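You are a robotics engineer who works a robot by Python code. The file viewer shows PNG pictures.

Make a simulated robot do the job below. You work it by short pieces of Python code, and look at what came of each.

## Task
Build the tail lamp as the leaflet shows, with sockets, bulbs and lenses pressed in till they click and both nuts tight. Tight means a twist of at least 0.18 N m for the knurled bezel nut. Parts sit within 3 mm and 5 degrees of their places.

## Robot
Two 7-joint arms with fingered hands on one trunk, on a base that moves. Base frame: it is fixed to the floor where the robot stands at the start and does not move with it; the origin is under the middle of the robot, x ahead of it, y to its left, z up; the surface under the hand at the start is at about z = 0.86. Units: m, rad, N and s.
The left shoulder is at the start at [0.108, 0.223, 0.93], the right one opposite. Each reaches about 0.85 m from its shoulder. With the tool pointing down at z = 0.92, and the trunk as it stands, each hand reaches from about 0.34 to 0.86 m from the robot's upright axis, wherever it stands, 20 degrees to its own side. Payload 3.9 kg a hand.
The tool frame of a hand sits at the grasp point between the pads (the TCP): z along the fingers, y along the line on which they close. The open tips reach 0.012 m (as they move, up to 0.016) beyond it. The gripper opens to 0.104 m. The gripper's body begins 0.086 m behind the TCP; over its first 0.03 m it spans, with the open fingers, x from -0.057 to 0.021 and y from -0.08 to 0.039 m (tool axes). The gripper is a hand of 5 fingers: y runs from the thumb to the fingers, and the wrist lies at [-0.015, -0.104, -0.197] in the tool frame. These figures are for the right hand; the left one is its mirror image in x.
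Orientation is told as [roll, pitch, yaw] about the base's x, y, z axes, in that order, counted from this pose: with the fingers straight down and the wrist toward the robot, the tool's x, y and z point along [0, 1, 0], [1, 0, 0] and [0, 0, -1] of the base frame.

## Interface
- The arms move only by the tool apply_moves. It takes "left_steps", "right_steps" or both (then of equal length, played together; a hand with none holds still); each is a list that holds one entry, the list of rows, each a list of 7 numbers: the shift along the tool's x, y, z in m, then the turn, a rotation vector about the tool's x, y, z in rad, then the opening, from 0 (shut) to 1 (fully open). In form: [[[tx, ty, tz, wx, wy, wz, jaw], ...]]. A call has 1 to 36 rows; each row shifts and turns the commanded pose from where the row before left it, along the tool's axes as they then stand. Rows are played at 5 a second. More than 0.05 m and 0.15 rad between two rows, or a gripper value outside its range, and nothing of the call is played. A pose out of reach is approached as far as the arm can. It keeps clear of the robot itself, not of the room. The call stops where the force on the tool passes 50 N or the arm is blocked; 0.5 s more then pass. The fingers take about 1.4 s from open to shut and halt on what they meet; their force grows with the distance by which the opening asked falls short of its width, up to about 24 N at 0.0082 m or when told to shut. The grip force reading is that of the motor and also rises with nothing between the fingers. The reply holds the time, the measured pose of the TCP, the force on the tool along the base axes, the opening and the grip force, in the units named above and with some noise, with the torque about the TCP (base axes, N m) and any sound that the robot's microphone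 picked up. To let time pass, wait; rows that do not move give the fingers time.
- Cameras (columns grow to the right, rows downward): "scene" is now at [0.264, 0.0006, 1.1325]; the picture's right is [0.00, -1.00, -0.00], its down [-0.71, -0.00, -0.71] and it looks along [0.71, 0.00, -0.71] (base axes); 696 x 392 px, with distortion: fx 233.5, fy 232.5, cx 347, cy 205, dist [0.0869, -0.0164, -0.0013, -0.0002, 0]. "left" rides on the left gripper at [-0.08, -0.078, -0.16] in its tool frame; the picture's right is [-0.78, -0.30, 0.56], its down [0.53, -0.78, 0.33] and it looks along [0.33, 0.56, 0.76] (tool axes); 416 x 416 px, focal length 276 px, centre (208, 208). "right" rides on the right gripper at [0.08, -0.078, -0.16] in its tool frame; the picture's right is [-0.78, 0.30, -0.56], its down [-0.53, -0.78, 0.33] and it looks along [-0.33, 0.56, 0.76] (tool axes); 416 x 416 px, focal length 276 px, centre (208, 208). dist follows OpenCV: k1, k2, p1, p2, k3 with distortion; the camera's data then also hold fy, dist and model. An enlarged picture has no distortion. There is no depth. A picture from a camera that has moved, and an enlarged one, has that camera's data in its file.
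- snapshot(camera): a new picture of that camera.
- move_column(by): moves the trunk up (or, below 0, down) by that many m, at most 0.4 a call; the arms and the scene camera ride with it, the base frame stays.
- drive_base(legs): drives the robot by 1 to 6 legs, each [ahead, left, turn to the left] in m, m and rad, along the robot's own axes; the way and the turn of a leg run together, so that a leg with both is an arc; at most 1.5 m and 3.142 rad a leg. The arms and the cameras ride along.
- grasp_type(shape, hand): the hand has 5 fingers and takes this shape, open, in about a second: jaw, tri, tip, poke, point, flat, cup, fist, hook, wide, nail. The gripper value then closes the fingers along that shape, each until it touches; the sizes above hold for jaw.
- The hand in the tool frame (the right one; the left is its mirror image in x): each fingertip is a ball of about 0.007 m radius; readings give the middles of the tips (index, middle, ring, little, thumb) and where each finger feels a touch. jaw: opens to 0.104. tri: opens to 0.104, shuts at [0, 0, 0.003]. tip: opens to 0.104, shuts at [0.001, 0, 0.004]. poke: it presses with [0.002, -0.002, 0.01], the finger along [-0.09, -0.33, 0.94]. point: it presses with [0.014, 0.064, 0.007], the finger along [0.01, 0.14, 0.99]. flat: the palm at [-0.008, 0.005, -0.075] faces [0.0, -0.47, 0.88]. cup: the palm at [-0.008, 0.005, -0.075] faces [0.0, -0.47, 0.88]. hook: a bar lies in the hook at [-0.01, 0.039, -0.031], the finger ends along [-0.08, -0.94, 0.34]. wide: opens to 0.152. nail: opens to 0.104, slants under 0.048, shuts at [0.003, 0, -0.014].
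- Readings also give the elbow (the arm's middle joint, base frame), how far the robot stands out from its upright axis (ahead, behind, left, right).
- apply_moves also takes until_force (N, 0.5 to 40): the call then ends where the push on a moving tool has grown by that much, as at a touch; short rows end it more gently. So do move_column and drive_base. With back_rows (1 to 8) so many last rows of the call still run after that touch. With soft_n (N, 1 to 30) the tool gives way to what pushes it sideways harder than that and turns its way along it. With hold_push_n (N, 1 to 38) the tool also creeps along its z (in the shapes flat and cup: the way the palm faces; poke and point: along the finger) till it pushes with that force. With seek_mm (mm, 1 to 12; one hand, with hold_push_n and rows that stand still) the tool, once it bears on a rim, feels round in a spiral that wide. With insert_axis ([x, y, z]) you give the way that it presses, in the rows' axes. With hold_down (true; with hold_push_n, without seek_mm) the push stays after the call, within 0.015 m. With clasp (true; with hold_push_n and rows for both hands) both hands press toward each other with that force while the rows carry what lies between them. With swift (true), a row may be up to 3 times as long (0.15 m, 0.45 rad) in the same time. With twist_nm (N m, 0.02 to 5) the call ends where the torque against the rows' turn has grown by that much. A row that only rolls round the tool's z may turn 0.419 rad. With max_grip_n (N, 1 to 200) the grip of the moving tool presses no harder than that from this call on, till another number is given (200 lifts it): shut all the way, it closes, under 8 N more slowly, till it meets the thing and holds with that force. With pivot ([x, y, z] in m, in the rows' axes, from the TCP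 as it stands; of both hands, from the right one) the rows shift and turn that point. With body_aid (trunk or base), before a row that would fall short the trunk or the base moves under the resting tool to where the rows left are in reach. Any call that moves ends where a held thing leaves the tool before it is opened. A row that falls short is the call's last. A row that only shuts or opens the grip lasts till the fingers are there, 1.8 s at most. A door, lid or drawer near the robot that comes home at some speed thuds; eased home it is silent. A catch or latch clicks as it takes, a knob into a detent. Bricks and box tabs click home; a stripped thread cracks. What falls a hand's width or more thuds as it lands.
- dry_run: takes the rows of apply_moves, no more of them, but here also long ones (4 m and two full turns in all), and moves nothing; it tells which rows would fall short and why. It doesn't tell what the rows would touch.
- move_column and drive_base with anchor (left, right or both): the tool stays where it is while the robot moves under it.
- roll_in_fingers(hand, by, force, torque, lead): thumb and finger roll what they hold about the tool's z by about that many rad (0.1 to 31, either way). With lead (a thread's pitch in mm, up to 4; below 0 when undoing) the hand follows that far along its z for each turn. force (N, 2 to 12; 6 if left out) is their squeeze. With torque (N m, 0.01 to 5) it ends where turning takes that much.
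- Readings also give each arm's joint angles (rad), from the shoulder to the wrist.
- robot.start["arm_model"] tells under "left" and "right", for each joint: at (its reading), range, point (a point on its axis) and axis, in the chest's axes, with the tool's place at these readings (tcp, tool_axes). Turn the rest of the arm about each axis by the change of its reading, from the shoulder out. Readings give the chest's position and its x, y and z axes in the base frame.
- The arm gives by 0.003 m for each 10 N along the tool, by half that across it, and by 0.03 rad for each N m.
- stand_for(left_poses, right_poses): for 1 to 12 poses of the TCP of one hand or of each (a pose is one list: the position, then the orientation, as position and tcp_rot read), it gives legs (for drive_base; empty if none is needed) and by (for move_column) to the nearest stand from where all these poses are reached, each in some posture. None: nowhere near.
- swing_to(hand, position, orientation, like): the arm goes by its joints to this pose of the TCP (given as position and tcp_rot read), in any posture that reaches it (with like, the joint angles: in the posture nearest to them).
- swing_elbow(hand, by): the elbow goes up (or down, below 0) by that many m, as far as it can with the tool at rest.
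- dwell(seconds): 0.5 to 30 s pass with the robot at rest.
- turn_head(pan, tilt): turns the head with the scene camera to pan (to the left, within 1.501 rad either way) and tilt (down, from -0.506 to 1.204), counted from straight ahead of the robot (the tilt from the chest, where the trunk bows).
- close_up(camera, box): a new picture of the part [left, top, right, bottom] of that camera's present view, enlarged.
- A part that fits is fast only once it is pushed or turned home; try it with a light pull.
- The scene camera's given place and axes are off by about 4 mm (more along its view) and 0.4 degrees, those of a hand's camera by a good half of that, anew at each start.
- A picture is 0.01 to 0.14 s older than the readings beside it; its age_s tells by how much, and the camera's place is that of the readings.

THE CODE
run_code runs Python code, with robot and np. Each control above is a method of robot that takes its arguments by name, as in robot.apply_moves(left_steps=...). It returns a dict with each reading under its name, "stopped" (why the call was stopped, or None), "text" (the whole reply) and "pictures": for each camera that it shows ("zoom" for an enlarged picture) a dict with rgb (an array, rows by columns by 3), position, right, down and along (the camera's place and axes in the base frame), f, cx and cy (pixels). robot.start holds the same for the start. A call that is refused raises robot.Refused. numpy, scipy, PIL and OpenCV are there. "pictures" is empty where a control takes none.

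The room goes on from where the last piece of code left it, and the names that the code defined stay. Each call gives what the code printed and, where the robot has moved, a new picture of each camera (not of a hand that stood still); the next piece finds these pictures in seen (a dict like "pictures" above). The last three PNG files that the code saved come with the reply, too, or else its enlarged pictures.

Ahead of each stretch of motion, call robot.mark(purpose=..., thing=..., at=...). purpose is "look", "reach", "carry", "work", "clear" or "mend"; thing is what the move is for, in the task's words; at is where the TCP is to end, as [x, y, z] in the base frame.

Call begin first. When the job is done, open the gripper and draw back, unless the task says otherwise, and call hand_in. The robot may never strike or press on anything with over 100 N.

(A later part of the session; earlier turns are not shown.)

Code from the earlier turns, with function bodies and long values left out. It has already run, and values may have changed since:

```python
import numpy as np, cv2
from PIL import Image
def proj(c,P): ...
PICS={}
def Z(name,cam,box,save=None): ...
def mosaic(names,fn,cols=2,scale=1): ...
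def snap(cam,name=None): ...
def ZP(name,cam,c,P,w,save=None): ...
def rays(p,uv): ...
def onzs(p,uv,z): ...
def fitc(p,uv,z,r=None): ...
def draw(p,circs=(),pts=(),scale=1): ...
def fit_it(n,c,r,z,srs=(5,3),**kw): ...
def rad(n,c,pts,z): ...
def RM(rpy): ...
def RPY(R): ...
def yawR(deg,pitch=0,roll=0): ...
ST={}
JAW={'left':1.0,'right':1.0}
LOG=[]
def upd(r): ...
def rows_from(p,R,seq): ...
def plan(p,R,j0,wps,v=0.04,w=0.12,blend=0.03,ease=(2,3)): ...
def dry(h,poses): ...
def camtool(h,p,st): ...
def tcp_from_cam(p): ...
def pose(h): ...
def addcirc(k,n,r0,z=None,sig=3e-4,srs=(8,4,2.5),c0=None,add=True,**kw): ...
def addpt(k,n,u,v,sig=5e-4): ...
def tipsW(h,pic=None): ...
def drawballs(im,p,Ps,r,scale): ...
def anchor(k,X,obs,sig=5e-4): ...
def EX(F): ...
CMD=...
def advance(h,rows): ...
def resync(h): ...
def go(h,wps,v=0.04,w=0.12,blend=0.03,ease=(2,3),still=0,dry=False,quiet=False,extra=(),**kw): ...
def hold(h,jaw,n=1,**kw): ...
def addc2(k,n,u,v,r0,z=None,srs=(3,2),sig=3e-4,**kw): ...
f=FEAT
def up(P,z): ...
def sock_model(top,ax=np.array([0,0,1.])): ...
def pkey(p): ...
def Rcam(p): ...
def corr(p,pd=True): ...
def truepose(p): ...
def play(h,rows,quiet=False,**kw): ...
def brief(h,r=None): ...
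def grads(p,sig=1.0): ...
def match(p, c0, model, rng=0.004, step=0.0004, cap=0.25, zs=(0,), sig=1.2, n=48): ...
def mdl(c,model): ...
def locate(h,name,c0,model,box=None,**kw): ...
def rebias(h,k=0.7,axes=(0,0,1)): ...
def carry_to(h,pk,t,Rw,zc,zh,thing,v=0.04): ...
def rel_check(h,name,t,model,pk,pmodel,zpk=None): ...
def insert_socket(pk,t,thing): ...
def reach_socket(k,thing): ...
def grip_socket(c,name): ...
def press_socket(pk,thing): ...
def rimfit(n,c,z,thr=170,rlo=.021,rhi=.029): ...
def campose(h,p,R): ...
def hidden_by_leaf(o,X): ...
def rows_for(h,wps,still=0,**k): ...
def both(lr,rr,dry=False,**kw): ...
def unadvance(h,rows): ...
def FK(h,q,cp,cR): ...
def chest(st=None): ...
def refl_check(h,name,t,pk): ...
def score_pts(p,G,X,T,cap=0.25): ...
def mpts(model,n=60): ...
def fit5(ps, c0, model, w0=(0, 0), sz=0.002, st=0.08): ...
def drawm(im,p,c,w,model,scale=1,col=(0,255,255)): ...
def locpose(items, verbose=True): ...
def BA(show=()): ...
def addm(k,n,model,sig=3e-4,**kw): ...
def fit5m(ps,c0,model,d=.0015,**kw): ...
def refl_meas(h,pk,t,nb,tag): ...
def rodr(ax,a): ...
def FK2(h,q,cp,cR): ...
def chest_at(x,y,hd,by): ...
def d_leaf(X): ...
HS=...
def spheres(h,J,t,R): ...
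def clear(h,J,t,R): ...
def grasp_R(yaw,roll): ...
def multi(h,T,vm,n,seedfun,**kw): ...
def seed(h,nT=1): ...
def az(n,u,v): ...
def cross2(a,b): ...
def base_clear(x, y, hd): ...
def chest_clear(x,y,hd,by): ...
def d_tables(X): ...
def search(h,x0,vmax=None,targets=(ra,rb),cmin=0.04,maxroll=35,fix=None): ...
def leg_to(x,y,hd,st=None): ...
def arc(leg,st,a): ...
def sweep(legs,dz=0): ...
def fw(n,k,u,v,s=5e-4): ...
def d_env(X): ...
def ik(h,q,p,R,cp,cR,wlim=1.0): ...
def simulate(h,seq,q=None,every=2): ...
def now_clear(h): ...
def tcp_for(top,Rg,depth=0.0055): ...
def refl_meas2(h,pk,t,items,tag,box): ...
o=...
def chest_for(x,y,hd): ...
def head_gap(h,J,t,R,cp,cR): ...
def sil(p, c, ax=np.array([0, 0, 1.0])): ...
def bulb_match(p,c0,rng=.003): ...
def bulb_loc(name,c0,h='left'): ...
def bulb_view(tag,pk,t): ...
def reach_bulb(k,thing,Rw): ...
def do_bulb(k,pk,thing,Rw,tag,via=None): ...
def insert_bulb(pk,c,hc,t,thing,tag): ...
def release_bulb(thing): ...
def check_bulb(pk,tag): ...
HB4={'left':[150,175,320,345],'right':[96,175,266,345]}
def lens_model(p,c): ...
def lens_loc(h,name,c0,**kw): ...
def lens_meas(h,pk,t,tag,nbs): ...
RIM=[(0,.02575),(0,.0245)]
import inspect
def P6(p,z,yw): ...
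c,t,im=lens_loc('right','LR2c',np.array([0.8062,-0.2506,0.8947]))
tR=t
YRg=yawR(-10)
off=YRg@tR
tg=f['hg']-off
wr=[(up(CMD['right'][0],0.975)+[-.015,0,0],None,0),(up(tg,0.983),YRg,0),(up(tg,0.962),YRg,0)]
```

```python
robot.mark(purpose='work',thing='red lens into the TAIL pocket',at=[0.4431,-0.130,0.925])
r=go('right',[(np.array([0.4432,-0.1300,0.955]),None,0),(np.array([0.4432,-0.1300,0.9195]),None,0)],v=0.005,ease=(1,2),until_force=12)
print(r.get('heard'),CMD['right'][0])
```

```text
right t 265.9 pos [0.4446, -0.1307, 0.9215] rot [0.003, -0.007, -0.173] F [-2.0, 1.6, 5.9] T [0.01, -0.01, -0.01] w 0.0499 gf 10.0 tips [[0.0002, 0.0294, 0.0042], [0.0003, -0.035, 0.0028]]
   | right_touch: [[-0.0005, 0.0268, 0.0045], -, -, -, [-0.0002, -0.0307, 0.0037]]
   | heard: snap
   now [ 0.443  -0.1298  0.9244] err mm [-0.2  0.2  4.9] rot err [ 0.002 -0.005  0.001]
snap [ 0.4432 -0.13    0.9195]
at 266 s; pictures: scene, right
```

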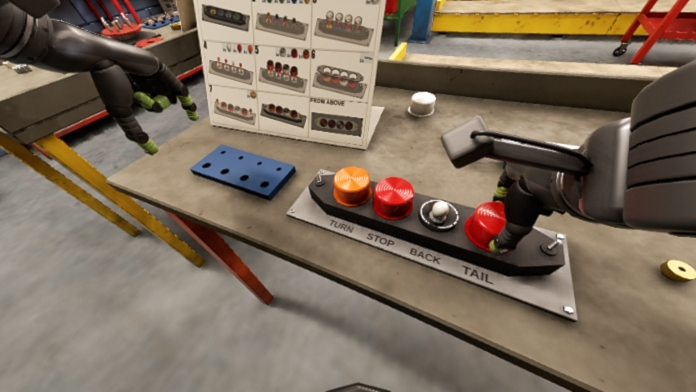

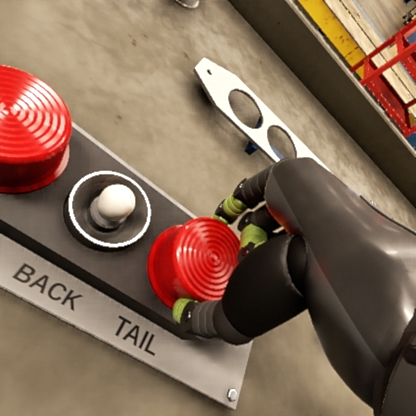

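```python
r=go('right',[(np.array([0.4430,-0.1300,0.9275]),None,0)],v=0.005,ease=(0,0),still=3)
sweep([[0.07,0,0]])
```

```text
right t 266.9 pos [0.4435, -0.1313, 0.9246] rot [0.001, -0.003, -0.174] F [-0.3, 1.2, -7.9] T [-0.01, -0.07, 0.0] w 0.0495 gf 10.0 tips [[0.0002, 0.0294, 0.0042], [0.0, -0.0369, 0.0034]]
   | right_mean force: [-1.05, 1.46, -7.19]
   | right_touch: [[0.0006, 0.026, 0.0044], -, -, -, [-0.0003, -0.031, 0.0028]]
   | heard: pop
   now [ 0.4426 -0.13    0.9267] err mm [-0.4 -0.  -0.8] rot err [ 0.001 -0.001  0.002]
[ 0.02  0.   -0.01] legs 0.282 rear [-0.43  0.01] l [0.5, 0.35, 1.0] 0.198 0.161 r [0.44, -0.13, 0.93] 0.274 0.086
[ 0.03  0.   -0.01] legs 0.279 rear [-0.42  0.01] l [0.51, 0.35, 1.0] 0.191 0.161 r [0.45, -0.13, 0.93] 0.269 0.086
[ 0.04  0.   -0.01] legs 0.276 rear [-0.41  0.01] l [0.51, 0.35, 1.0] 0.183 0.161 r [0.46, -0.13, 0.93] 0.263 0.086
[ 0.05  0.   -0.01] legs 0.273 rear [-0.4   0.01] l [0.52, 0.35, 1.0] 0.175 0.161 r [0.47, -0.13, 0.93] 0.258 0.086
[ 0.06  0.   -0.01] legs 0.27 rear [-0.39  0.01] l [0.53, 0.35, 1.0] 0.168 0.161 r [0.48, -0.13, 0.93] 0.253 0.086
[ 0.07  0.   -0.01] legs 0.267 rear [-0.38  0.01] l [0.54, 0.35, 1.0] 0.16 0.161 r [0.49, -0.13, 0.93] 0.248 0.086
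[ 0.08  0.   -0.01] legs 0.264 rear [-0.37  0.01] l [0.55, 0.35, 1.0] 0.152 0.161 r [0.49, -0.13, 0.93] 0.244 0.086
[ 0.08  0.   -0.01] legs 0.261 rear [-0.37  0.01] l [0.56, 0.35, 1.0] 0.144 0.161 r [0.5, -0.13, 0.93] 0.239 0.086
[ 0.09  0.   -0.01] legs 0.259 rear [-0.36  0.01] l [0.57, 0.35, 1.0] 0.137 0.161 r [0.51, -0.13, 0.93] 0.235 0.086
at 267 s; pictures: scene
```

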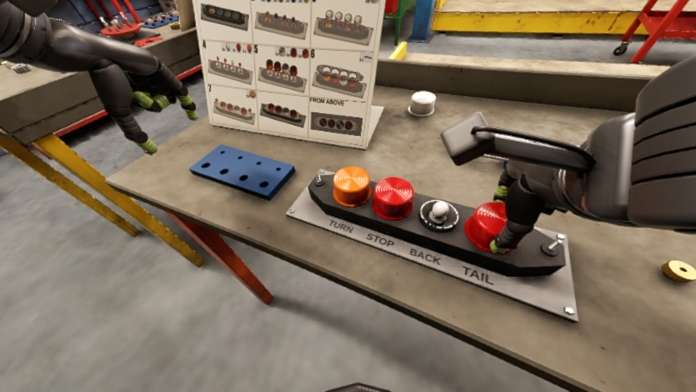

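```python
ps=ZP('pop_s','scene',corr(snap('scene')),up(f['hg'],.915),130)
pr=Z('pop_r','right',HB4['right'])
c=up(f['hg'],0.9349); M=[(-.0347,.032),(-.0317,.032),(-.0012,.0283)]
mosaic([drawm(draw(corr(pr),pts=proj(corr(pr),c),scale=1.5),corr(pr),c,np.zeros(3),M,1.5),drawm(draw(corr(ps),pts=proj(corr(ps),c)),corr(ps),c,np.zeros(3),M,1)],'a.png')
Image.fromarray(ps['rgb']).resize((1392,784),Image.LANCZOS).save('b.png')
for l in LOG[-3:]: print(l['text'][:1500]); print()
```

```text
time: 263.5
left_position: [0.4992, 0.3495, 0.9988]
left_tcp_rot: [-0.001, -0.005, -0.087]
left_ft_force: [1.0, -0.6, 0.3]
left_torque: [-0.01, -0.02, 0.02]
left_grip_width: 0.0749
left_finger_force: 0.1
left_shape: tip
left_fingertips: [[0.0, 0.0421, 0.0044], [0.009, -0.0042, -0.0478], [0.024, -0.0073, -0.056], [0.0373, -0.0077, -0.0624], [0.0001, -0.0451, 0.0025]]
left_joint angles: [2.477, 1.335, -1.599, 1.963, 1.599, -1.517, 0.567]
left_elbow: [0.1861, 0.5404, 1.0472]
right_position: [0.4427, -0.129, 0.9599]
right_tcp_rot: [0.0, -0.004, -0.174]
right_ft_force: [0.3, 0.1, -1.1]
right_torque: [0.0, 0.03, 0.02]
right_grip_width: 0.0499
right_finger_force: 9.9
right_shape: tip
right_fingertips: [[0.0005, 0.0308, 0.0042], [-0.0089, -0.0032, -0.0575], [-0.0241, -0.0048, -0.0657], [-0.0368, -0.0049, -0.0713], [-0.0004, -0.0353, 0.0026]]
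right_touch: [[-0.0003, 0.0271, 0.0035], -, -, -, [-0.0015, -0.0295, 0.0036]]
right_joint angles: [2.358, 0.73, -1.47, 2.271, -1.621, 1.742, -1.477]
right_elbow: [0.3208, -0.4279, 1.1215]
right joints allow a turn about the tool's z of: [4.363, -1.222]
trunk travel left (down, up): [-0.124, 0.267]
robot x, y, heading: [0.0234, 0.0045, -0.014]
stands out: [0.529, 0.44, 0.605, 0.491]
chest position: [0.0667, 0.0023, 1.0002]
chest axes: [[0.9672, -0.0105, -0.2537], [0.0106, 0.9999, -0.0009], [0.2537, -0.0018, 0.9673]]
head pan, tilt: [0.201, 0.62]

time: 265.9
left_position: [0.4978, 0.3501, 0.9985]
left_tcp_rot: [-0.002, -0.005, -0.087]
left_ft_force: [-0.2, 0.6, -0.5]
left_torque: [-0.02, 0.02, -0.01]
left_grip_width: 0.0749
left_finger_force: 0.1
left_shape: tip
left_fingertips: [[0.0, 0.0421, 0.0044], [0.009, -0.0042, -0.0478], [0.024, -0.0073, -0.056], [0.0373, -0.0077, -0.0624], [0.0001, -0.0451, 0.0025]]
left_joint angles: [2.475, 1.335, -1.599, 1.963, 1.599, -1.517, 0.567]
left_elbow: [0.1861, 0.5404, 1.0472]
right_position: [0.4446, -0.1307, 0.9215]
right_tcp_rot: [0.003, -0.007, -0.173]
right_ft_force: [-2.0, 1.6, 5.9]
right_torque: [0.01, -0.01, -0.01]
right_grip_width: 0.0499
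right_finger_force: 10.0
right_shape: tip
right_fingertips: [[0.0002, 0.0294, 0.0042], [-0.0089, -0.0032, -0.0575], [-0.0241, -0.0048, -0.0657], [-0.0368, -0.0049, -0.0713], [0.0003, -0.035, 0.0028]]
right_touch: [[-0.0005, 0.0268, 0.0045], -, -, -, [-0.0002, -0.0307, 0.0037]]
right_joint angles: [2.279, 0.745, -1.52, 2.34, -1.726, 1.707, -1.419]
right_elbow: [0.3285, -0.433, 1.1042]
right joints allow a turn about the tool's z of: [4.712, -1.222]
trunk travel left (down, up): [-0.124, 0.267]
robot x, y, heading: [0.0233, 0.0045, -0.014]
stands out: [0.528, 0.44, 0.605, 0.493]
chest position: [0.0663, 0.0031, 0.9994]
chest axes: [[0.9676, -0.0106, -0.2524], [0.0105, 0.9999, -0.0014], [0.2524, -0.0013, 0.9676]]
head pan, tilt: [0.201, 0.62]
heard: snap

time: 266.9
left_position: [0.4991, 0.3483, 0.9989]
left_tcp_rot: [-0.002, -0.005, -0.087]
left_ft_force: [0.6, -0.3, -0.6]
left_mean force: [-0.18, 0.08, -0.1]
left_torque: [0.02, 0.01, 0.0]
left_grip_width: 0.0749
left_finger_force: 0.1
left_shape: tip
left_fingertips: [[0.0, 0.0421, 0.0044], [0.009, -0.0042, -0.0478], [0.024, -0.0073, -0.056], [0.0373, -0.0077, -0.0624], [0.0001, -0.0451, 0.0025]]
left_joint angles: [2.478, 1.335, -1.597, 1.965, 1.599, -1.518, 0.567]
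left_elbow: [0.1861, 0.5404, 1.0472]
right_position: [0.4435, -0.1313, 0.9246]
right_tcp_rot: [0.001, -0.003, -0.174]
right_ft_force: [-0.3, 1.2, -7.9]
right_mean force: [-1.05, 1.46, -7.19]
right_torque: [-0.01, -0.07, 0.0]
right_grip_width: 0.0495
right_finger_force: 10.0
right_shape: tip
right_fingertips: [[0.0002, 0.0294, 0.0042], [-0.0089, -0.0032, -0.0575], [-0.0252, -0.0041, -0.0651], [-0.0368, -0.0049, -0.0713], [0.0, -0.0369, 0.0034]]
right_touch: [[0.0006, 0.026, 0.0044], -, -, -, [-0.0003, -0.031, 0.0028]]
right_joint angles: [2.286, 0.742, -1.513, 2.337, -1.714, 1.714, -1.421]
right_elbow: [0.3277, -0.4319, 1.1029]
right joints allow a turn about the tool's z of: [4.712, -1.222]
trunk travel left (down, up): [-0.124, 0.267]
robot x, y, heading: [0.0234, 0.0045, -0.014]
stands out: [0.529, 0.44, 0.605, 0.493]
chest position: [0.0679, 0.0026, 0.9997]
chest axes: [[0.9671, -0.0105, -0.2543], [0.0106, 0.9999, -0.001], [0.2543, -0.0017, 0.9671]]
head pan, tilt: [0.201, 0.62]
heard: pop
at 267 s; pictures: a.png, b.png
```

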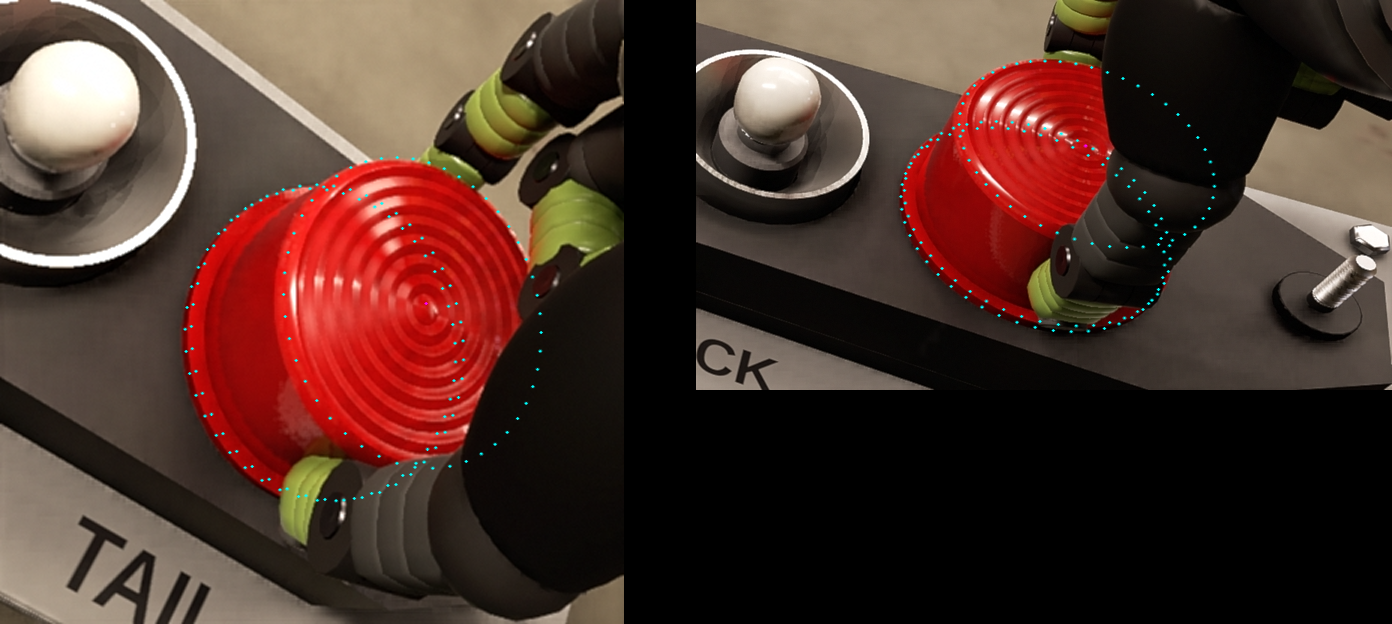

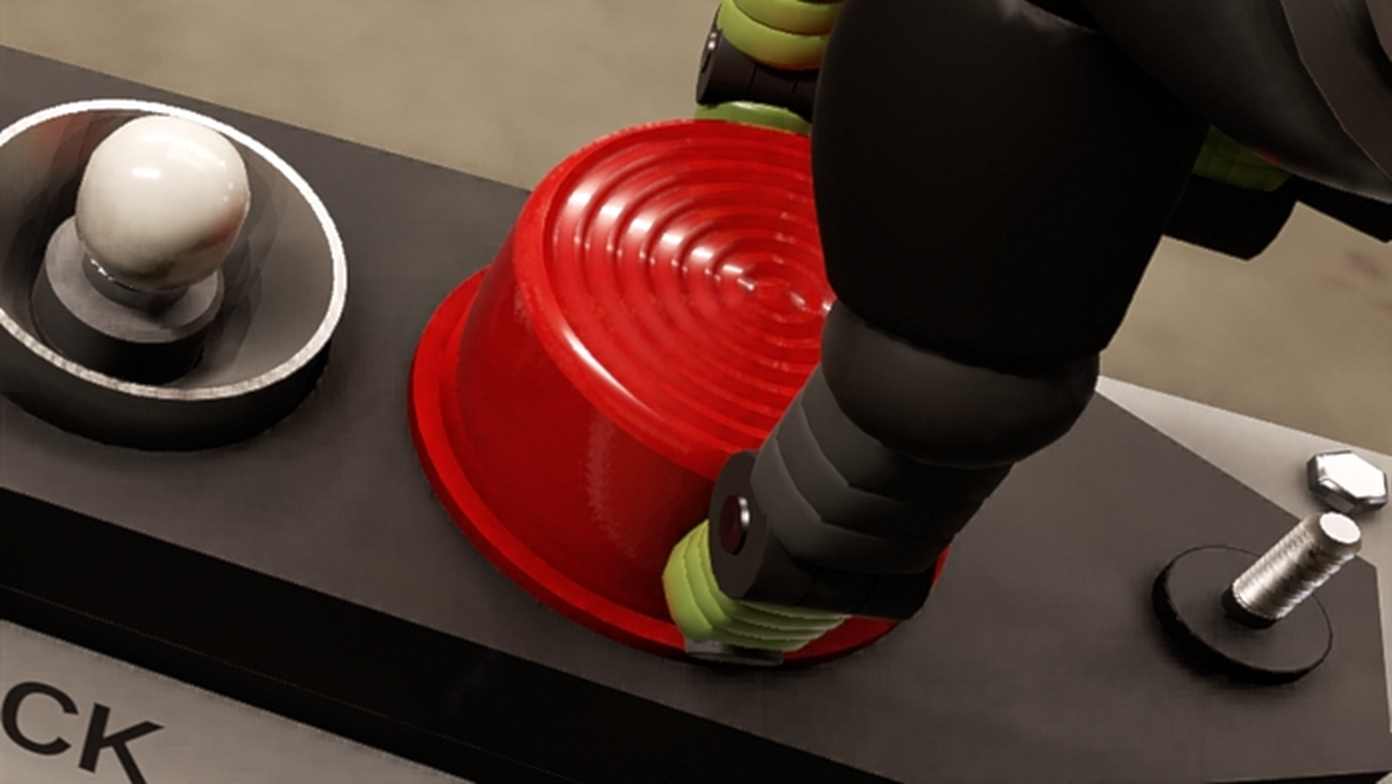

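```python
robot.mark(purpose='mend',thing='red lens on TAIL: press home again',at=[0.4431,-0.130,0.9235])
r=go('right',[(np.array([0.4432,-0.1300,0.9175]),None,0)],v=0.004,ease=(0,2),still=1)
print(r.get('heard'),CMD['right'][0])
```

```text
right t 268.0 pos [0.4438, -0.1295, 0.9208] rot [0.002, -0.008, -0.173] F [-2.0, 0.6, 9.5] T [0.0, 0.06, 0.03] w 0.0503 gf 9.4 tips [[0.0005, 0.0289, 0.004], [-0.0012, -0.0371, 0.0031]]
   | right_touch: [[-0.0001, 0.025, 0.0038], -, -, -, [-0.0007, -0.0316, 0.0026]]
   | heard: snap
   now [ 0.4438 -0.1296  0.9231] err mm [0.6 0.4 5.6] rot err [ 0.003 -0.006  0.004]
snap [ 0.4432 -0.13    0.9175]
at 268 s; pictures: scene
```

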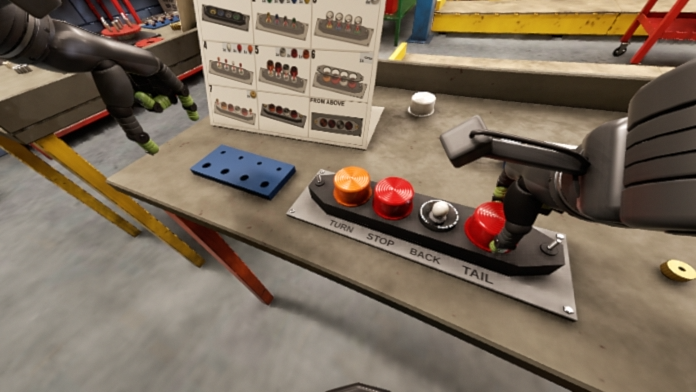

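```python
robot.mark(purpose='work',thing='red lens on TAIL: light pull',at=[0.4431,-0.130,0.924])
r=go('right',[(np.array([0.4432,-0.1300,0.9238]),None,0)],v=0.004,ease=(0,0),still=3)
print(r.get('heard'))
```

```text
right t 269.3 pos [0.4433, -0.1304, 0.9218] rot [0.003, -0.004, -0.172] F [0.3, 1.3, 0.6] T [0.0, -0.04, 0.05] w 0.0495 gf 9.9 tips [[-0.0002, 0.0289, 0.0032], [-0.0002, -0.036, 0.0034]]
   | right_mean force: [0.87, 1.28, 0.59]
   | right_touch: [[-0.0011, 0.0255, 0.0041], -, -, -, [-0.0009, -0.031, 0.003]]
   now [ 0.443  -0.1302  0.9246] err mm [-0.2 -0.2  0.8] rot err [ 0.003 -0.003  0.001]
None
at 269 s; pictures: scene
```

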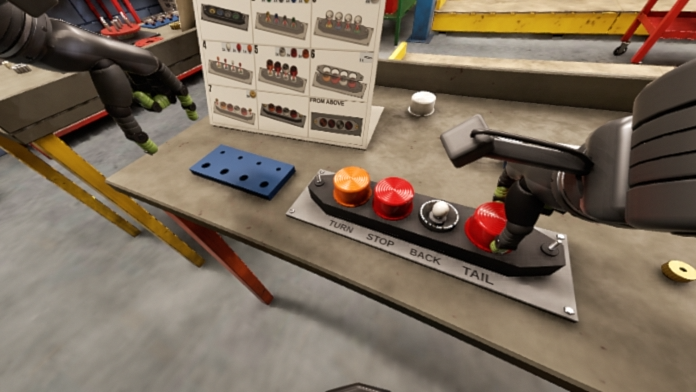

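```python
names=[n for n in PICS if 'bz' in n.lower() or n in('S5_l','S5_n','ZR_c')]
print([(n,PICS[n]['rgb'].shape[:2],PICS[n]['position'].round(2).tolist()) for n in names])
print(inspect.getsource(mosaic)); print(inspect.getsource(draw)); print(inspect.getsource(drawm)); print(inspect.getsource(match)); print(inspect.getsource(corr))
ims=[]
for n in names:
    im=Image.fromarray(PICS[n]['rgb']); im.thumbnail((330,330)); im2=Image.new('RGB',(330,330)); im2.paste(im,(0,0)); ImageDraw.Draw(im2).text((3,3),n,fill=(0,255,255)); ims.append(im2)
W=5; o=Image.new('RGB',(330*W,330*((len(ims)+W-1)//W)))
for i,im in enumerate(ims): o.paste(im,(330*(i%W),330*(i//W)))
o.save('a.png')
```

```text
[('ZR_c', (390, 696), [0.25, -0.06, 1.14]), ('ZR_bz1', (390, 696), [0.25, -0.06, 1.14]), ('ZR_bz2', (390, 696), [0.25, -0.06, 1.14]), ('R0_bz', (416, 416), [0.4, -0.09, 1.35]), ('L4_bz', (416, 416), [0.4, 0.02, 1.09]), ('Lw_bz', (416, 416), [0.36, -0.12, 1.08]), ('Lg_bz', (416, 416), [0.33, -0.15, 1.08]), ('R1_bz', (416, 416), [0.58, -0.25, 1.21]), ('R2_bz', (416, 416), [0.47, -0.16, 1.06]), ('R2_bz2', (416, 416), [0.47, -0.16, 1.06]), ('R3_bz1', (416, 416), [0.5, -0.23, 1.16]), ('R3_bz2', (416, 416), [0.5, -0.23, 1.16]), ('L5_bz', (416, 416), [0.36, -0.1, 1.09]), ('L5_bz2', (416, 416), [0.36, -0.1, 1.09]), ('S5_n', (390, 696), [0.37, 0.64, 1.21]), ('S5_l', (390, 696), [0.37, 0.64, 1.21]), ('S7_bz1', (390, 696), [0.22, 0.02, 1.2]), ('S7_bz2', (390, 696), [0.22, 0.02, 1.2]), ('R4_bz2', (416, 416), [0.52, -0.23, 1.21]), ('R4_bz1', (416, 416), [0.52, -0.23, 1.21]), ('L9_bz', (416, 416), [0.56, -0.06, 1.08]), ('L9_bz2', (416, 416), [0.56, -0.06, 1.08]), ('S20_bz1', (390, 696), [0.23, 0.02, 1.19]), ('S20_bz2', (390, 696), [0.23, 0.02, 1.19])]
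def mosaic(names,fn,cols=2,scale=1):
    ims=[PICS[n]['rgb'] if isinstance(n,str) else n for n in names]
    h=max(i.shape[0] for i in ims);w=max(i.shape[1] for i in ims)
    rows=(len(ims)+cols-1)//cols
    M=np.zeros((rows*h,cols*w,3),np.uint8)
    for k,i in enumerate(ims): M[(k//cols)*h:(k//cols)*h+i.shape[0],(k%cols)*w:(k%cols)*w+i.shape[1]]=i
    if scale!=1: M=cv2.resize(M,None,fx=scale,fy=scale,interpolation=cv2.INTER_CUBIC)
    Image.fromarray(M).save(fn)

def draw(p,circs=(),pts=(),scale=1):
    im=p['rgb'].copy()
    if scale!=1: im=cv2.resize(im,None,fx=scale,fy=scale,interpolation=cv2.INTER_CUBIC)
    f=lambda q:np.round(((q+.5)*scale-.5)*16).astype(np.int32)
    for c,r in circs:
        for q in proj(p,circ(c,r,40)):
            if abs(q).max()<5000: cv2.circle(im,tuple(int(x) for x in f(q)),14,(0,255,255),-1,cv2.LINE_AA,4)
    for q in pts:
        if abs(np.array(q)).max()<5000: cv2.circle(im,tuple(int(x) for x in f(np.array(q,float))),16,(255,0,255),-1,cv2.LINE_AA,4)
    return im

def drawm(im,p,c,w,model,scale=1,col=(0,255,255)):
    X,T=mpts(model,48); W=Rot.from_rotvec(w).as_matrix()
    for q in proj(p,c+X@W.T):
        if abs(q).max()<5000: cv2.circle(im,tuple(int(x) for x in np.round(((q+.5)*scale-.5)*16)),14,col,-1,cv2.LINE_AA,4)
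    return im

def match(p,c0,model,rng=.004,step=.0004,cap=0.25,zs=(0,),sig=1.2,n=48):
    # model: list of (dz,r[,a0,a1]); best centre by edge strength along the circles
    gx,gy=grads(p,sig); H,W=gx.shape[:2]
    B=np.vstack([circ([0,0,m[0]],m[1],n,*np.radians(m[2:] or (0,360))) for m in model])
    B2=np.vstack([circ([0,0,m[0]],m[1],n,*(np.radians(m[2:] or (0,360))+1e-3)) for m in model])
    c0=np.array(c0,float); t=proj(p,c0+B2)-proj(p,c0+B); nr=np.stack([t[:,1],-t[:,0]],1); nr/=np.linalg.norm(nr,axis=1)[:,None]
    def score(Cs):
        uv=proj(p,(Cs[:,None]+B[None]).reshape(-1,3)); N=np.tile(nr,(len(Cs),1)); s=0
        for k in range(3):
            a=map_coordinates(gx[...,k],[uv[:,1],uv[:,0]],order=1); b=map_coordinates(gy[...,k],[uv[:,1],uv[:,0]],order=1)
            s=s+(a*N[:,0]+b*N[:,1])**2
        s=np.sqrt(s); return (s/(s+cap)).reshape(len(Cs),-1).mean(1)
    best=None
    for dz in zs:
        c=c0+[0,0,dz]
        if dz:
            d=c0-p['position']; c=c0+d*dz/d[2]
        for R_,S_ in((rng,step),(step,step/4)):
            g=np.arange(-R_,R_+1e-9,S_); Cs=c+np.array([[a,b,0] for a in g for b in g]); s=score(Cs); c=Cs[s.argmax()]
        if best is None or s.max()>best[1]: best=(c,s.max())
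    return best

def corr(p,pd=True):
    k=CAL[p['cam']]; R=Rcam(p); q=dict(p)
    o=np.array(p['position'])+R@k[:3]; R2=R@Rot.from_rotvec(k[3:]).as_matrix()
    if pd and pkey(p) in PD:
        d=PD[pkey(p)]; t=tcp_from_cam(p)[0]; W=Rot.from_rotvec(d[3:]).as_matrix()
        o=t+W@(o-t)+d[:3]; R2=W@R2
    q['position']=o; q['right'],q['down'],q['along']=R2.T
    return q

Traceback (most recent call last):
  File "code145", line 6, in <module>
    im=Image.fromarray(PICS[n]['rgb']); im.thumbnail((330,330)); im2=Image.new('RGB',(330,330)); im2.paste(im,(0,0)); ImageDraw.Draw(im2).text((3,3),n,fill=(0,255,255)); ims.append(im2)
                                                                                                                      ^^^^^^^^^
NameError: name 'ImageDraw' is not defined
at 269 s; pictures: none, as the robot has not moved
```

```python
from PIL import ImageDraw
ims=[]
for n in names:
    im=Image.fromarray(PICS[n]['rgb']); im.thumbnail((330,330)); im2=Image.new('RGB',(330,330)); im2.paste(im,(0,0)); ImageDraw.Draw(im2).text((3,3),n,fill=(0,255,255)); ims.append(im2)
W=5; o=Image.new('RGB',(330*W,330*((len(ims)+W-1)//W)))
for i,im in enumerate(ims): o.paste(im,(330*(i%W),330*(i//W)))
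o.save('a.png')
mosaic(['S20_bz1','S20_bz2','S20_h1','S20_h2'],'b.png',2,1.2)
```

```text
at 269 s; pictures: a.png, b.png
```

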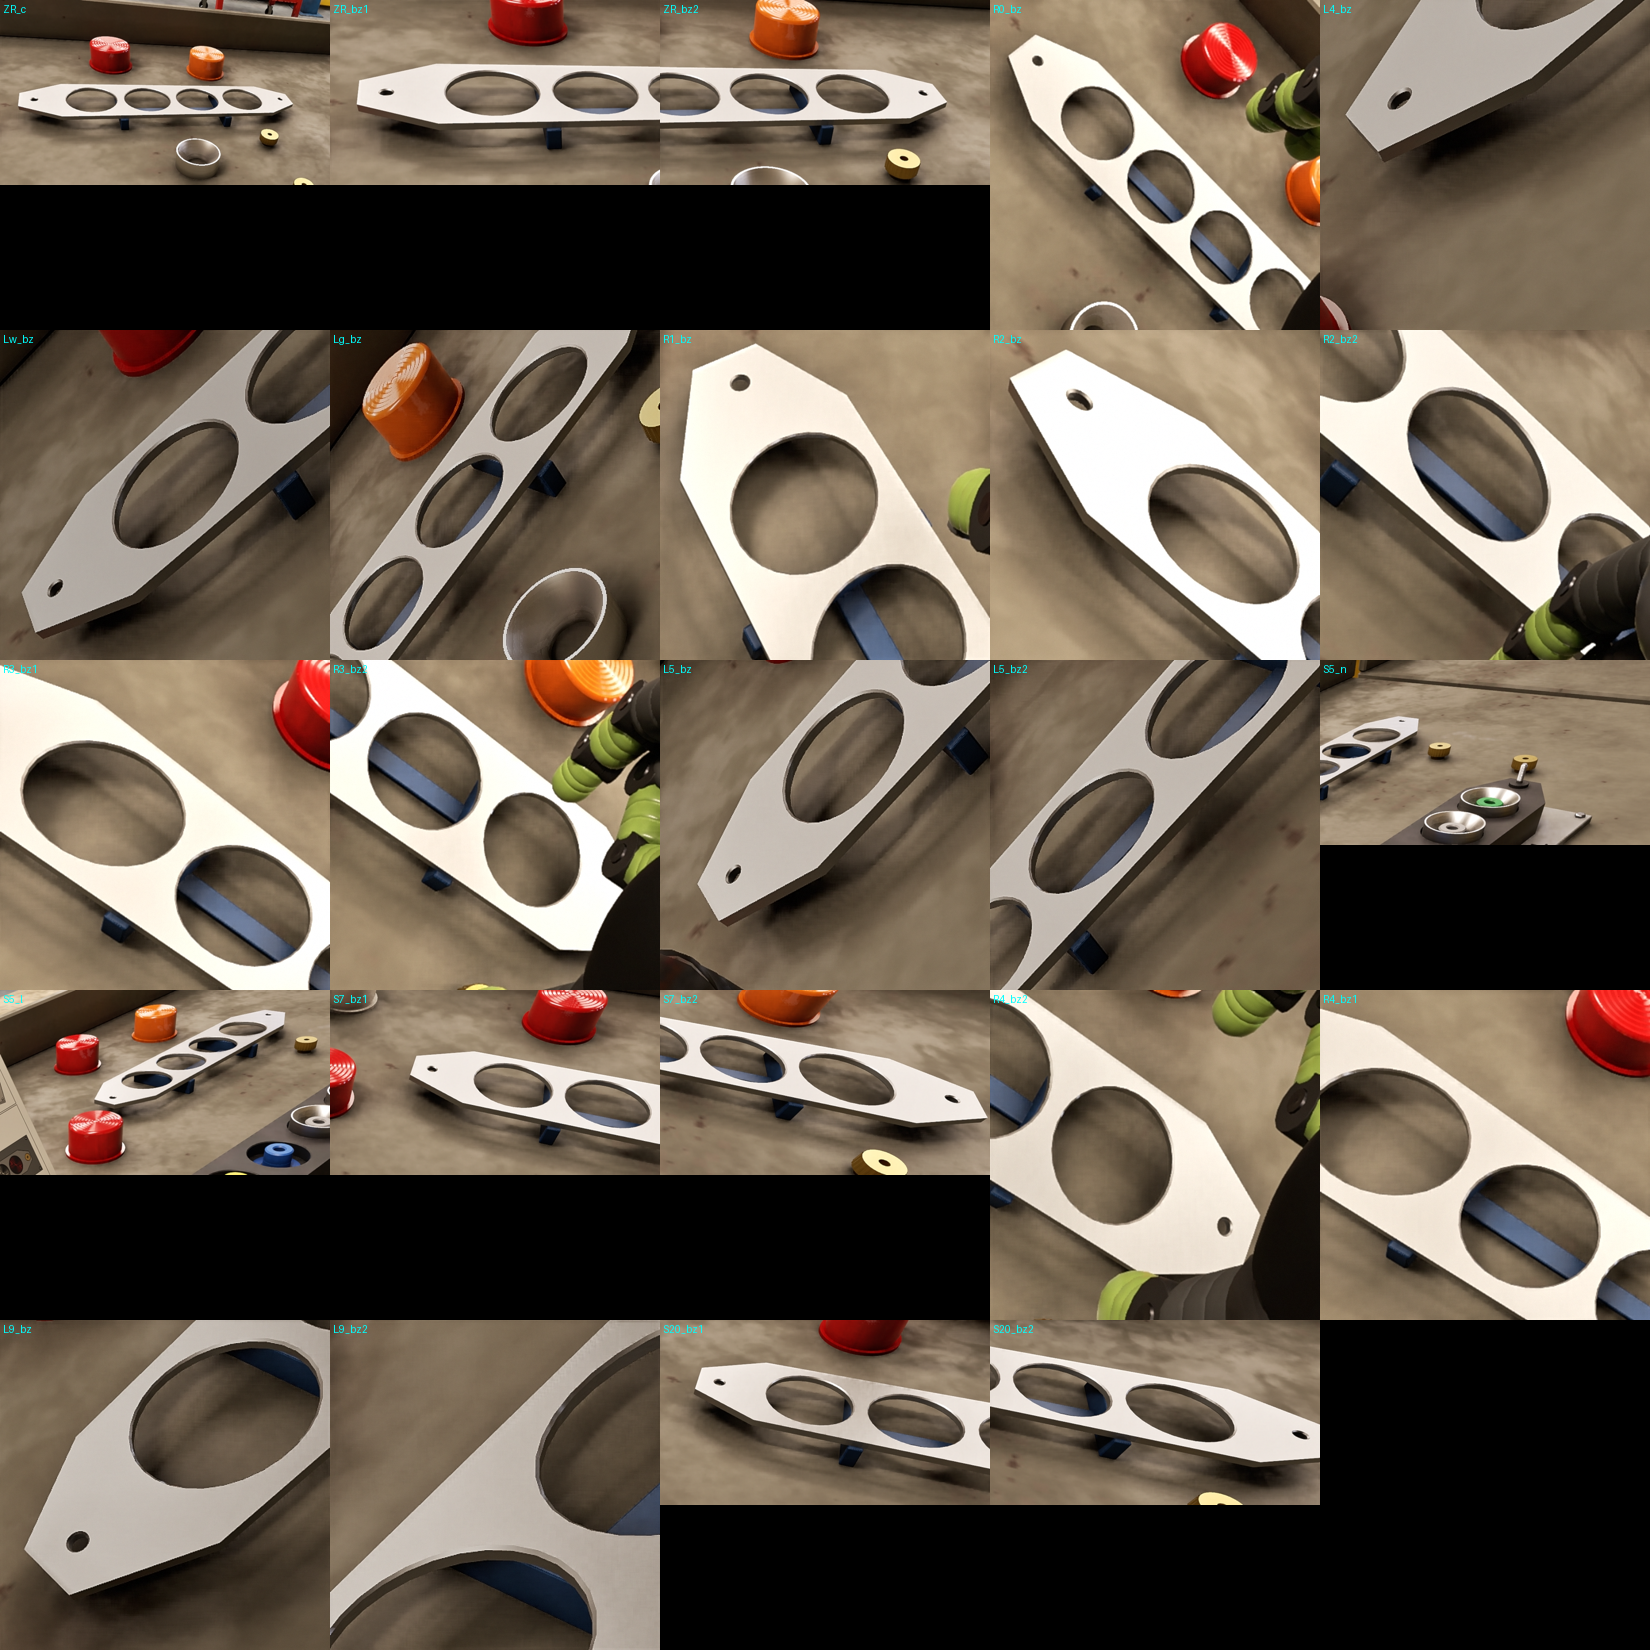

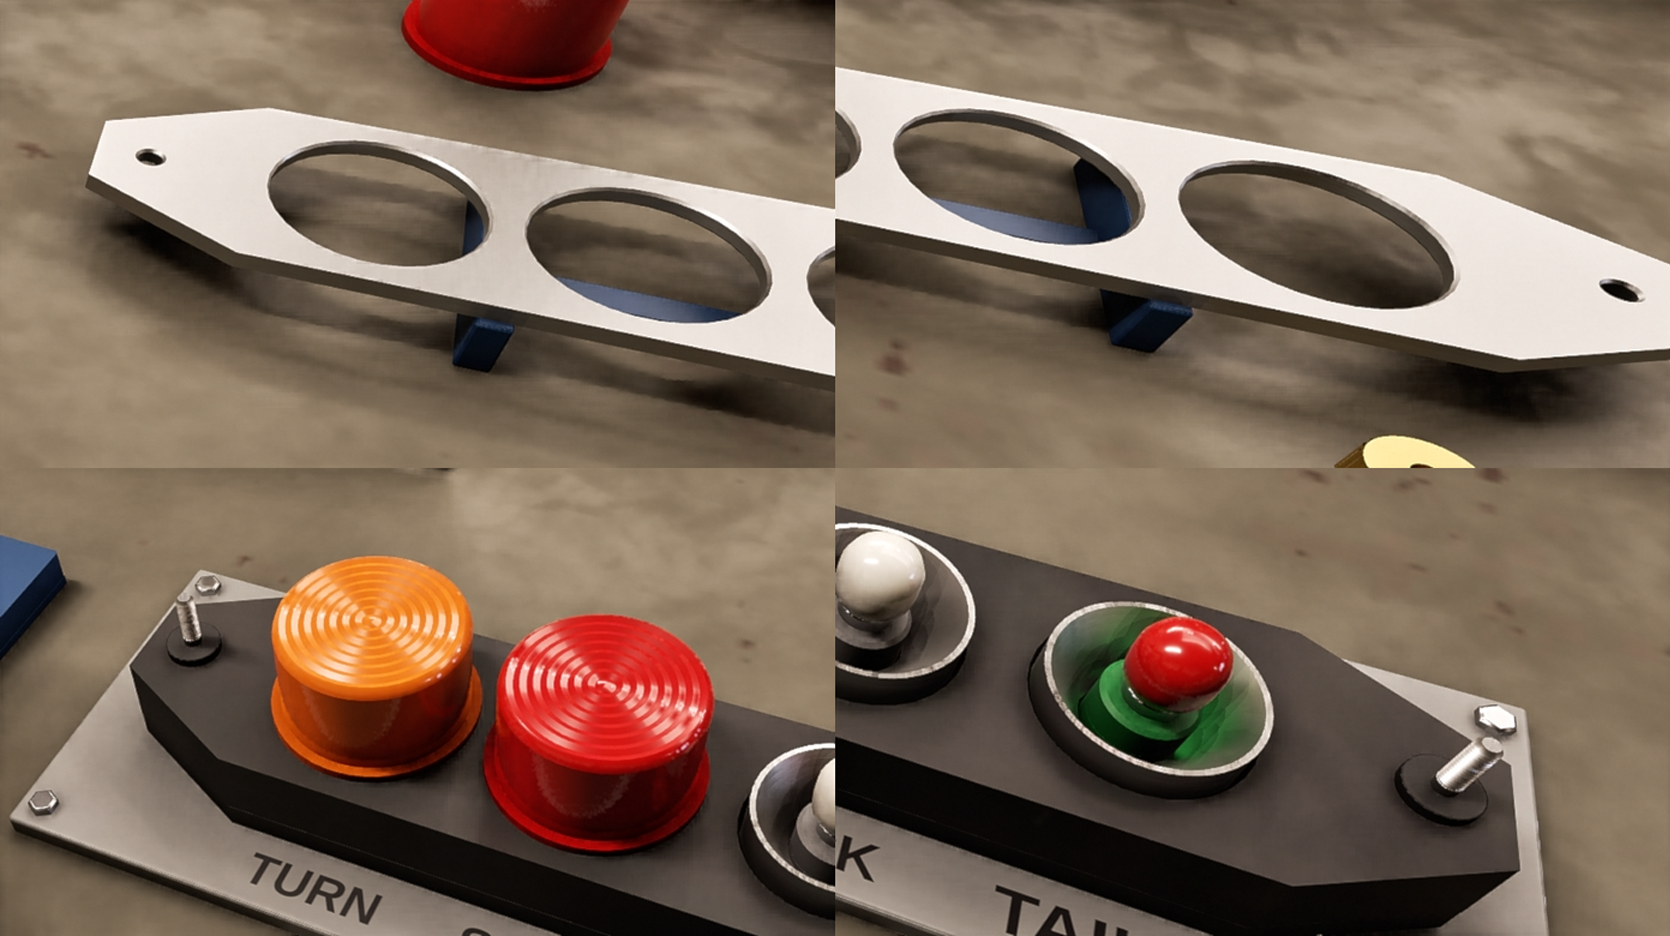

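```python
YW=yawR(18)
JAW['right']=0.7
wr=[(up(CMD['right'][0],0.975),None,0.7),(np.array([0.765,-0.056,0.945]),YW,0.72)]
go('right',wr,dry=True)
q=simulate('right',plan(*CMD['right'],0.7,wr,0.04,0.12,0.03,(3,3)))
JAW['right']=0
cp,cR=chest()
for dx in(0,.02,.04,.06,.07,.08):
    J,t,Rt,_=FK2('right',q,cp+[dx,0,0],cR); a,b,c=clear('right',J,t,Rt); print(dx,t.round(3),a.min().round(3),a.argmin(),c.min().round(3))
print(HS)
```

```text
12 rows: every row is in reach
right fingertips at the last pose, as now bent (base frame): [[0.795, -0.048, 0.94], [0.766, -0.066, 1.002], [0.77, -0.082, 1.009], [0.773, -0.093, 1.015], [0.732, -0.068, 0.941]]
0 [ 0.443 -0.13   0.933] err 0.0 q [ 2.3  0.7 -1.5  2.3 -1.7  1.7 -1.5] elb [ 0.33 -0.43  1.11] env 0.275 2 tips 0.274 tab 0.094 0.127
2 [ 0.46  -0.126  0.972] err 0.0 q [ 2.3  0.7 -1.4  2.2 -1.6  1.7 -1.6] elb [ 0.32 -0.43  1.12] env 0.27 2 tips 0.269 tab 0.133 0.131
4 [ 0.531 -0.11   0.967] err 0.0 q [ 2.3  0.7 -1.5  2.  -1.8  1.6 -1.9] elb [ 0.34 -0.41  1.1 ] env 0.208 2 tips 0.209 tab 0.128 0.124
6 [ 0.603 -0.093  0.96 ] err 0.0 q [ 2.2  0.6 -1.5  1.7 -1.8  1.4 -2.1] elb [ 0.37 -0.38  1.09] env 0.153 2 tips 0.157 tab 0.121 0.117
8 [ 0.675 -0.077  0.953] err 0.0 q [ 2.1  0.4 -1.5  1.4 -1.8  1.3 -2.4] elb [ 0.39 -0.34  1.08] env 0.113 3 tips 0.122 tab 0.114 0.111
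10 [ 0.738 -0.062  0.948] err 0.0 q [ 2.1  0.3 -1.5  1.  -1.7  1.2 -2.7] elb [ 0.41 -0.29  1.07] env 0.093 3 tips 0.116 tab 0.109 0.106
12 [ 0.765 -0.056  0.945] err 0.0 q [ 2.1  0.2 -1.5  0.8 -1.7  1.2 -2.8] elb [ 0.42 -0.25  1.07] env 0.084 0 tips 0.122 tab 0.106 0.105
0 [ 0.765 -0.056  0.945] 0.084 0 0.122
0.02 [ 0.785 -0.056  0.945] 0.081 7 0.117
0.04 [ 0.805 -0.056  0.945] 0.066 7 0.098
0.06 [ 0.825 -0.056  0.945] 0.052 7 0.079
0.07 [ 0.835 -0.056  0.945] 0.046 7 0.069
0.08 [ 0.845 -0.056  0.945] 0.04 7 0.06
[[-0.018 -0.02  -0.1    0.05 ]
 [-0.015 -0.06  -0.13   0.045]
 [ 0.     0.052 -0.035  0.012]
 [ 0.     0.045 -0.07   0.015]
 [ 0.    -0.055 -0.035  0.014]
 [ 0.    -0.065 -0.07   0.02 ]
 [-0.03   0.012 -0.058  0.028]
 [ 0.08  -0.078 -0.16   0.03 ]
 [ 0.09  -0.095 -0.185  0.03 ]
 [ 0.04  -0.09  -0.18   0.025]]
at 269 s; pictures: scene
```

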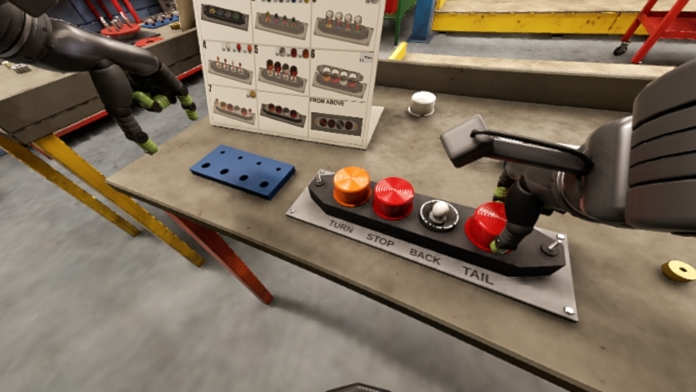

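```python
robot.mark(purpose='clear',thing='red lens on TAIL',at=[0.443,-0.13,0.975])
r=play('right',[[0,0,0,0,0,0,0.7]])
print(r.get('heard'))
robot.mark(purpose='reach',thing='white lens',at=[float(x) for x in up(f['lw'],0.884)])
r=go('right',wr,v=0.04,blend=0.03,ease=(3,3))
print(r.get('heard'))
r=upd(robot.drive_base(legs=[[0.07,0,0]])); print(r['stopped'],r['robot x, y, heading'],r['right_position'],r['right_tcp_rot'],r['left_position'],r['chest position'])
for h in('left','right'): CMD[h]=(np.array(ST[h+'_position']),RM(ST[h+'_tcp_rot'])); now_clear(h)
c,t,im=lens_loc('right','LWa',up(f['lw'],0.8947),rng=.008); Image.fromarray(np.array(im)).save('a.png')
```

```text
right t 270.9 pos [0.443, -0.1308, 0.9217] rot [0.0, -0.002, -0.173] F [0.5, 0.7, 0.1] T [0.01, 0.0, 0.0] w 0.074 gf 0.0 tips [[0.0007, 0.0431, 0.0047], [-0.0003, -0.0452, 0.0025]]
   | right_mean force: [0.19, 0.34, 0.44]
   now [ 0.4427 -0.1313  0.9251] err mm [-0.5 -1.3  1.3] rot err [ 0.001 -0.001 -0.   ]
None
right t 274.2 pos [0.7669, -0.0562, 0.9439] rot [0.0, 0.002, 0.309] F [0.3, 0.0, -0.1] T [0.01, 0.03, -0.01] w 0.0749 gf 0.0 tips [[-0.0004, 0.0438, 0.0042], [-0.0003, -0.0452, 0.0025]]
   now [ 0.7663 -0.0564  0.9468] err mm [ 1.3 -0.4  1.8] rot err [-0.001  0.001 -0.003]
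None
None [0.0919, -0.0013, -0.011] [0.8366, -0.0564, 0.9437] [-0.001, -0.001, 0.31] [0.568, 0.3499, 0.9995] [0.1376, 0.0021, 0.9995]
q [2.48, 1.337, -1.597, 1.969, 1.599, -1.52, 0.571] elb [0.255 0.538 1.047] env 0.142 2 tips 0.138 tab 0.161 0.186
q [2.056, 0.161, -1.484, 0.771, -1.696, 1.201, -2.82] elb [ 0.488 -0.258  1.067] env 0.048 7 tips 0.07 tab 0.106 0.088
LWa [ 0.8449 -0.048   0.8947] 0.75 vs guess [ 0.5 -0.2  0. ] in tool [ 6.3 12.6 52.1]
at 276 s; pictures: scene, right, left, a.png
```

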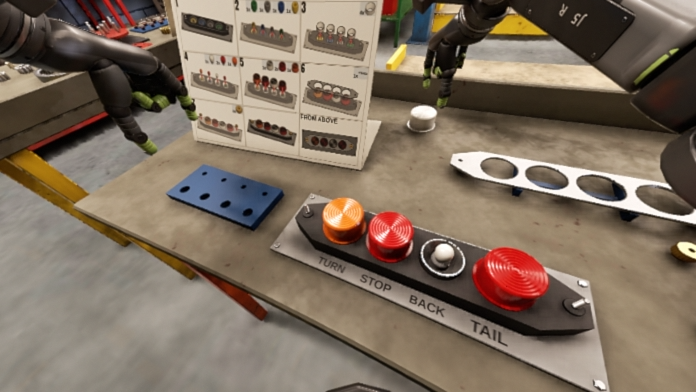

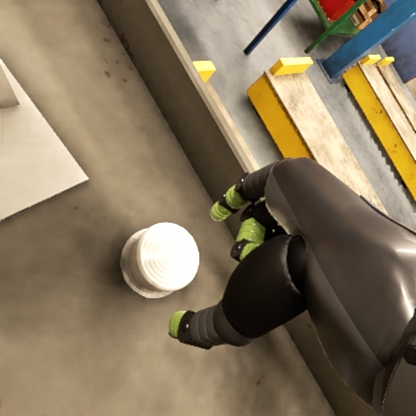

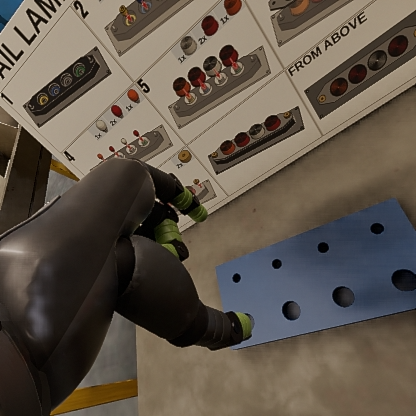

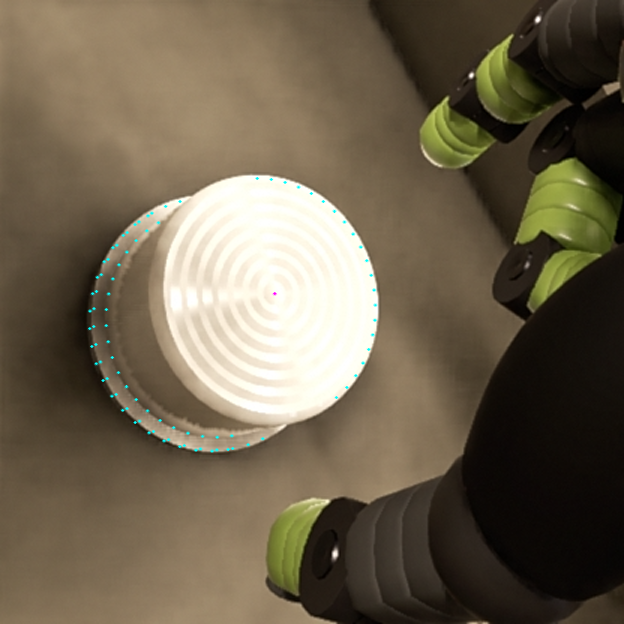

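```python
Z('S21_bz1','scene',[440,135,570,208]); Z('S21_bz2','scene',[560,155,696,232]); Z('S21_h1','scene',[275,180,425,265]); Z('S21_h2','scene',[440,235,620,337])
p0,R0=CMD['right']; tgt=p0+R0@t; print(tgt)
CMD['right']=(np.array([0.8449,-0.048,0.8947])-R0@t,R0)
tg=np.array([0.8449,-0.048,0.8845])
r=go('right',[(up(tg,0.917),YW,0.72),(tg,YW,0.68)],v=0.02,blend=0.012,ease=(2,3),still=1)
c,t,im=lens_loc('right','LWb',np.array([0.8449,-0.048,0.8947])); Image.fromarray(np.array(im)).save('a.png')
```

```text
[ 0.8468 -0.0466  0.8917]
right t 277.6 pos [0.8466, -0.0462, 0.8818] rot [-0.001, -0.001, 0.31] F [-0.2, 0.0, -0.5] T [0.0, 0.03, 0.02] w 0.072 gf 0.1 tips [[0.0002, 0.0421, 0.0044], [0.0006, -0.0437, 0.0033]]
   now [ 0.8447 -0.0476  0.8843] err mm [-0.2  0.4 -0.2] rot err [ 0.001  0.003 -0.004]
LWb [ 0.8445 -0.0476  0.8947] 0.65 vs guess [-0.4  0.4  0. ] in tool [  0.1  -0.2 -10.4]
at 278 s; pictures: scene, right, a.png
```

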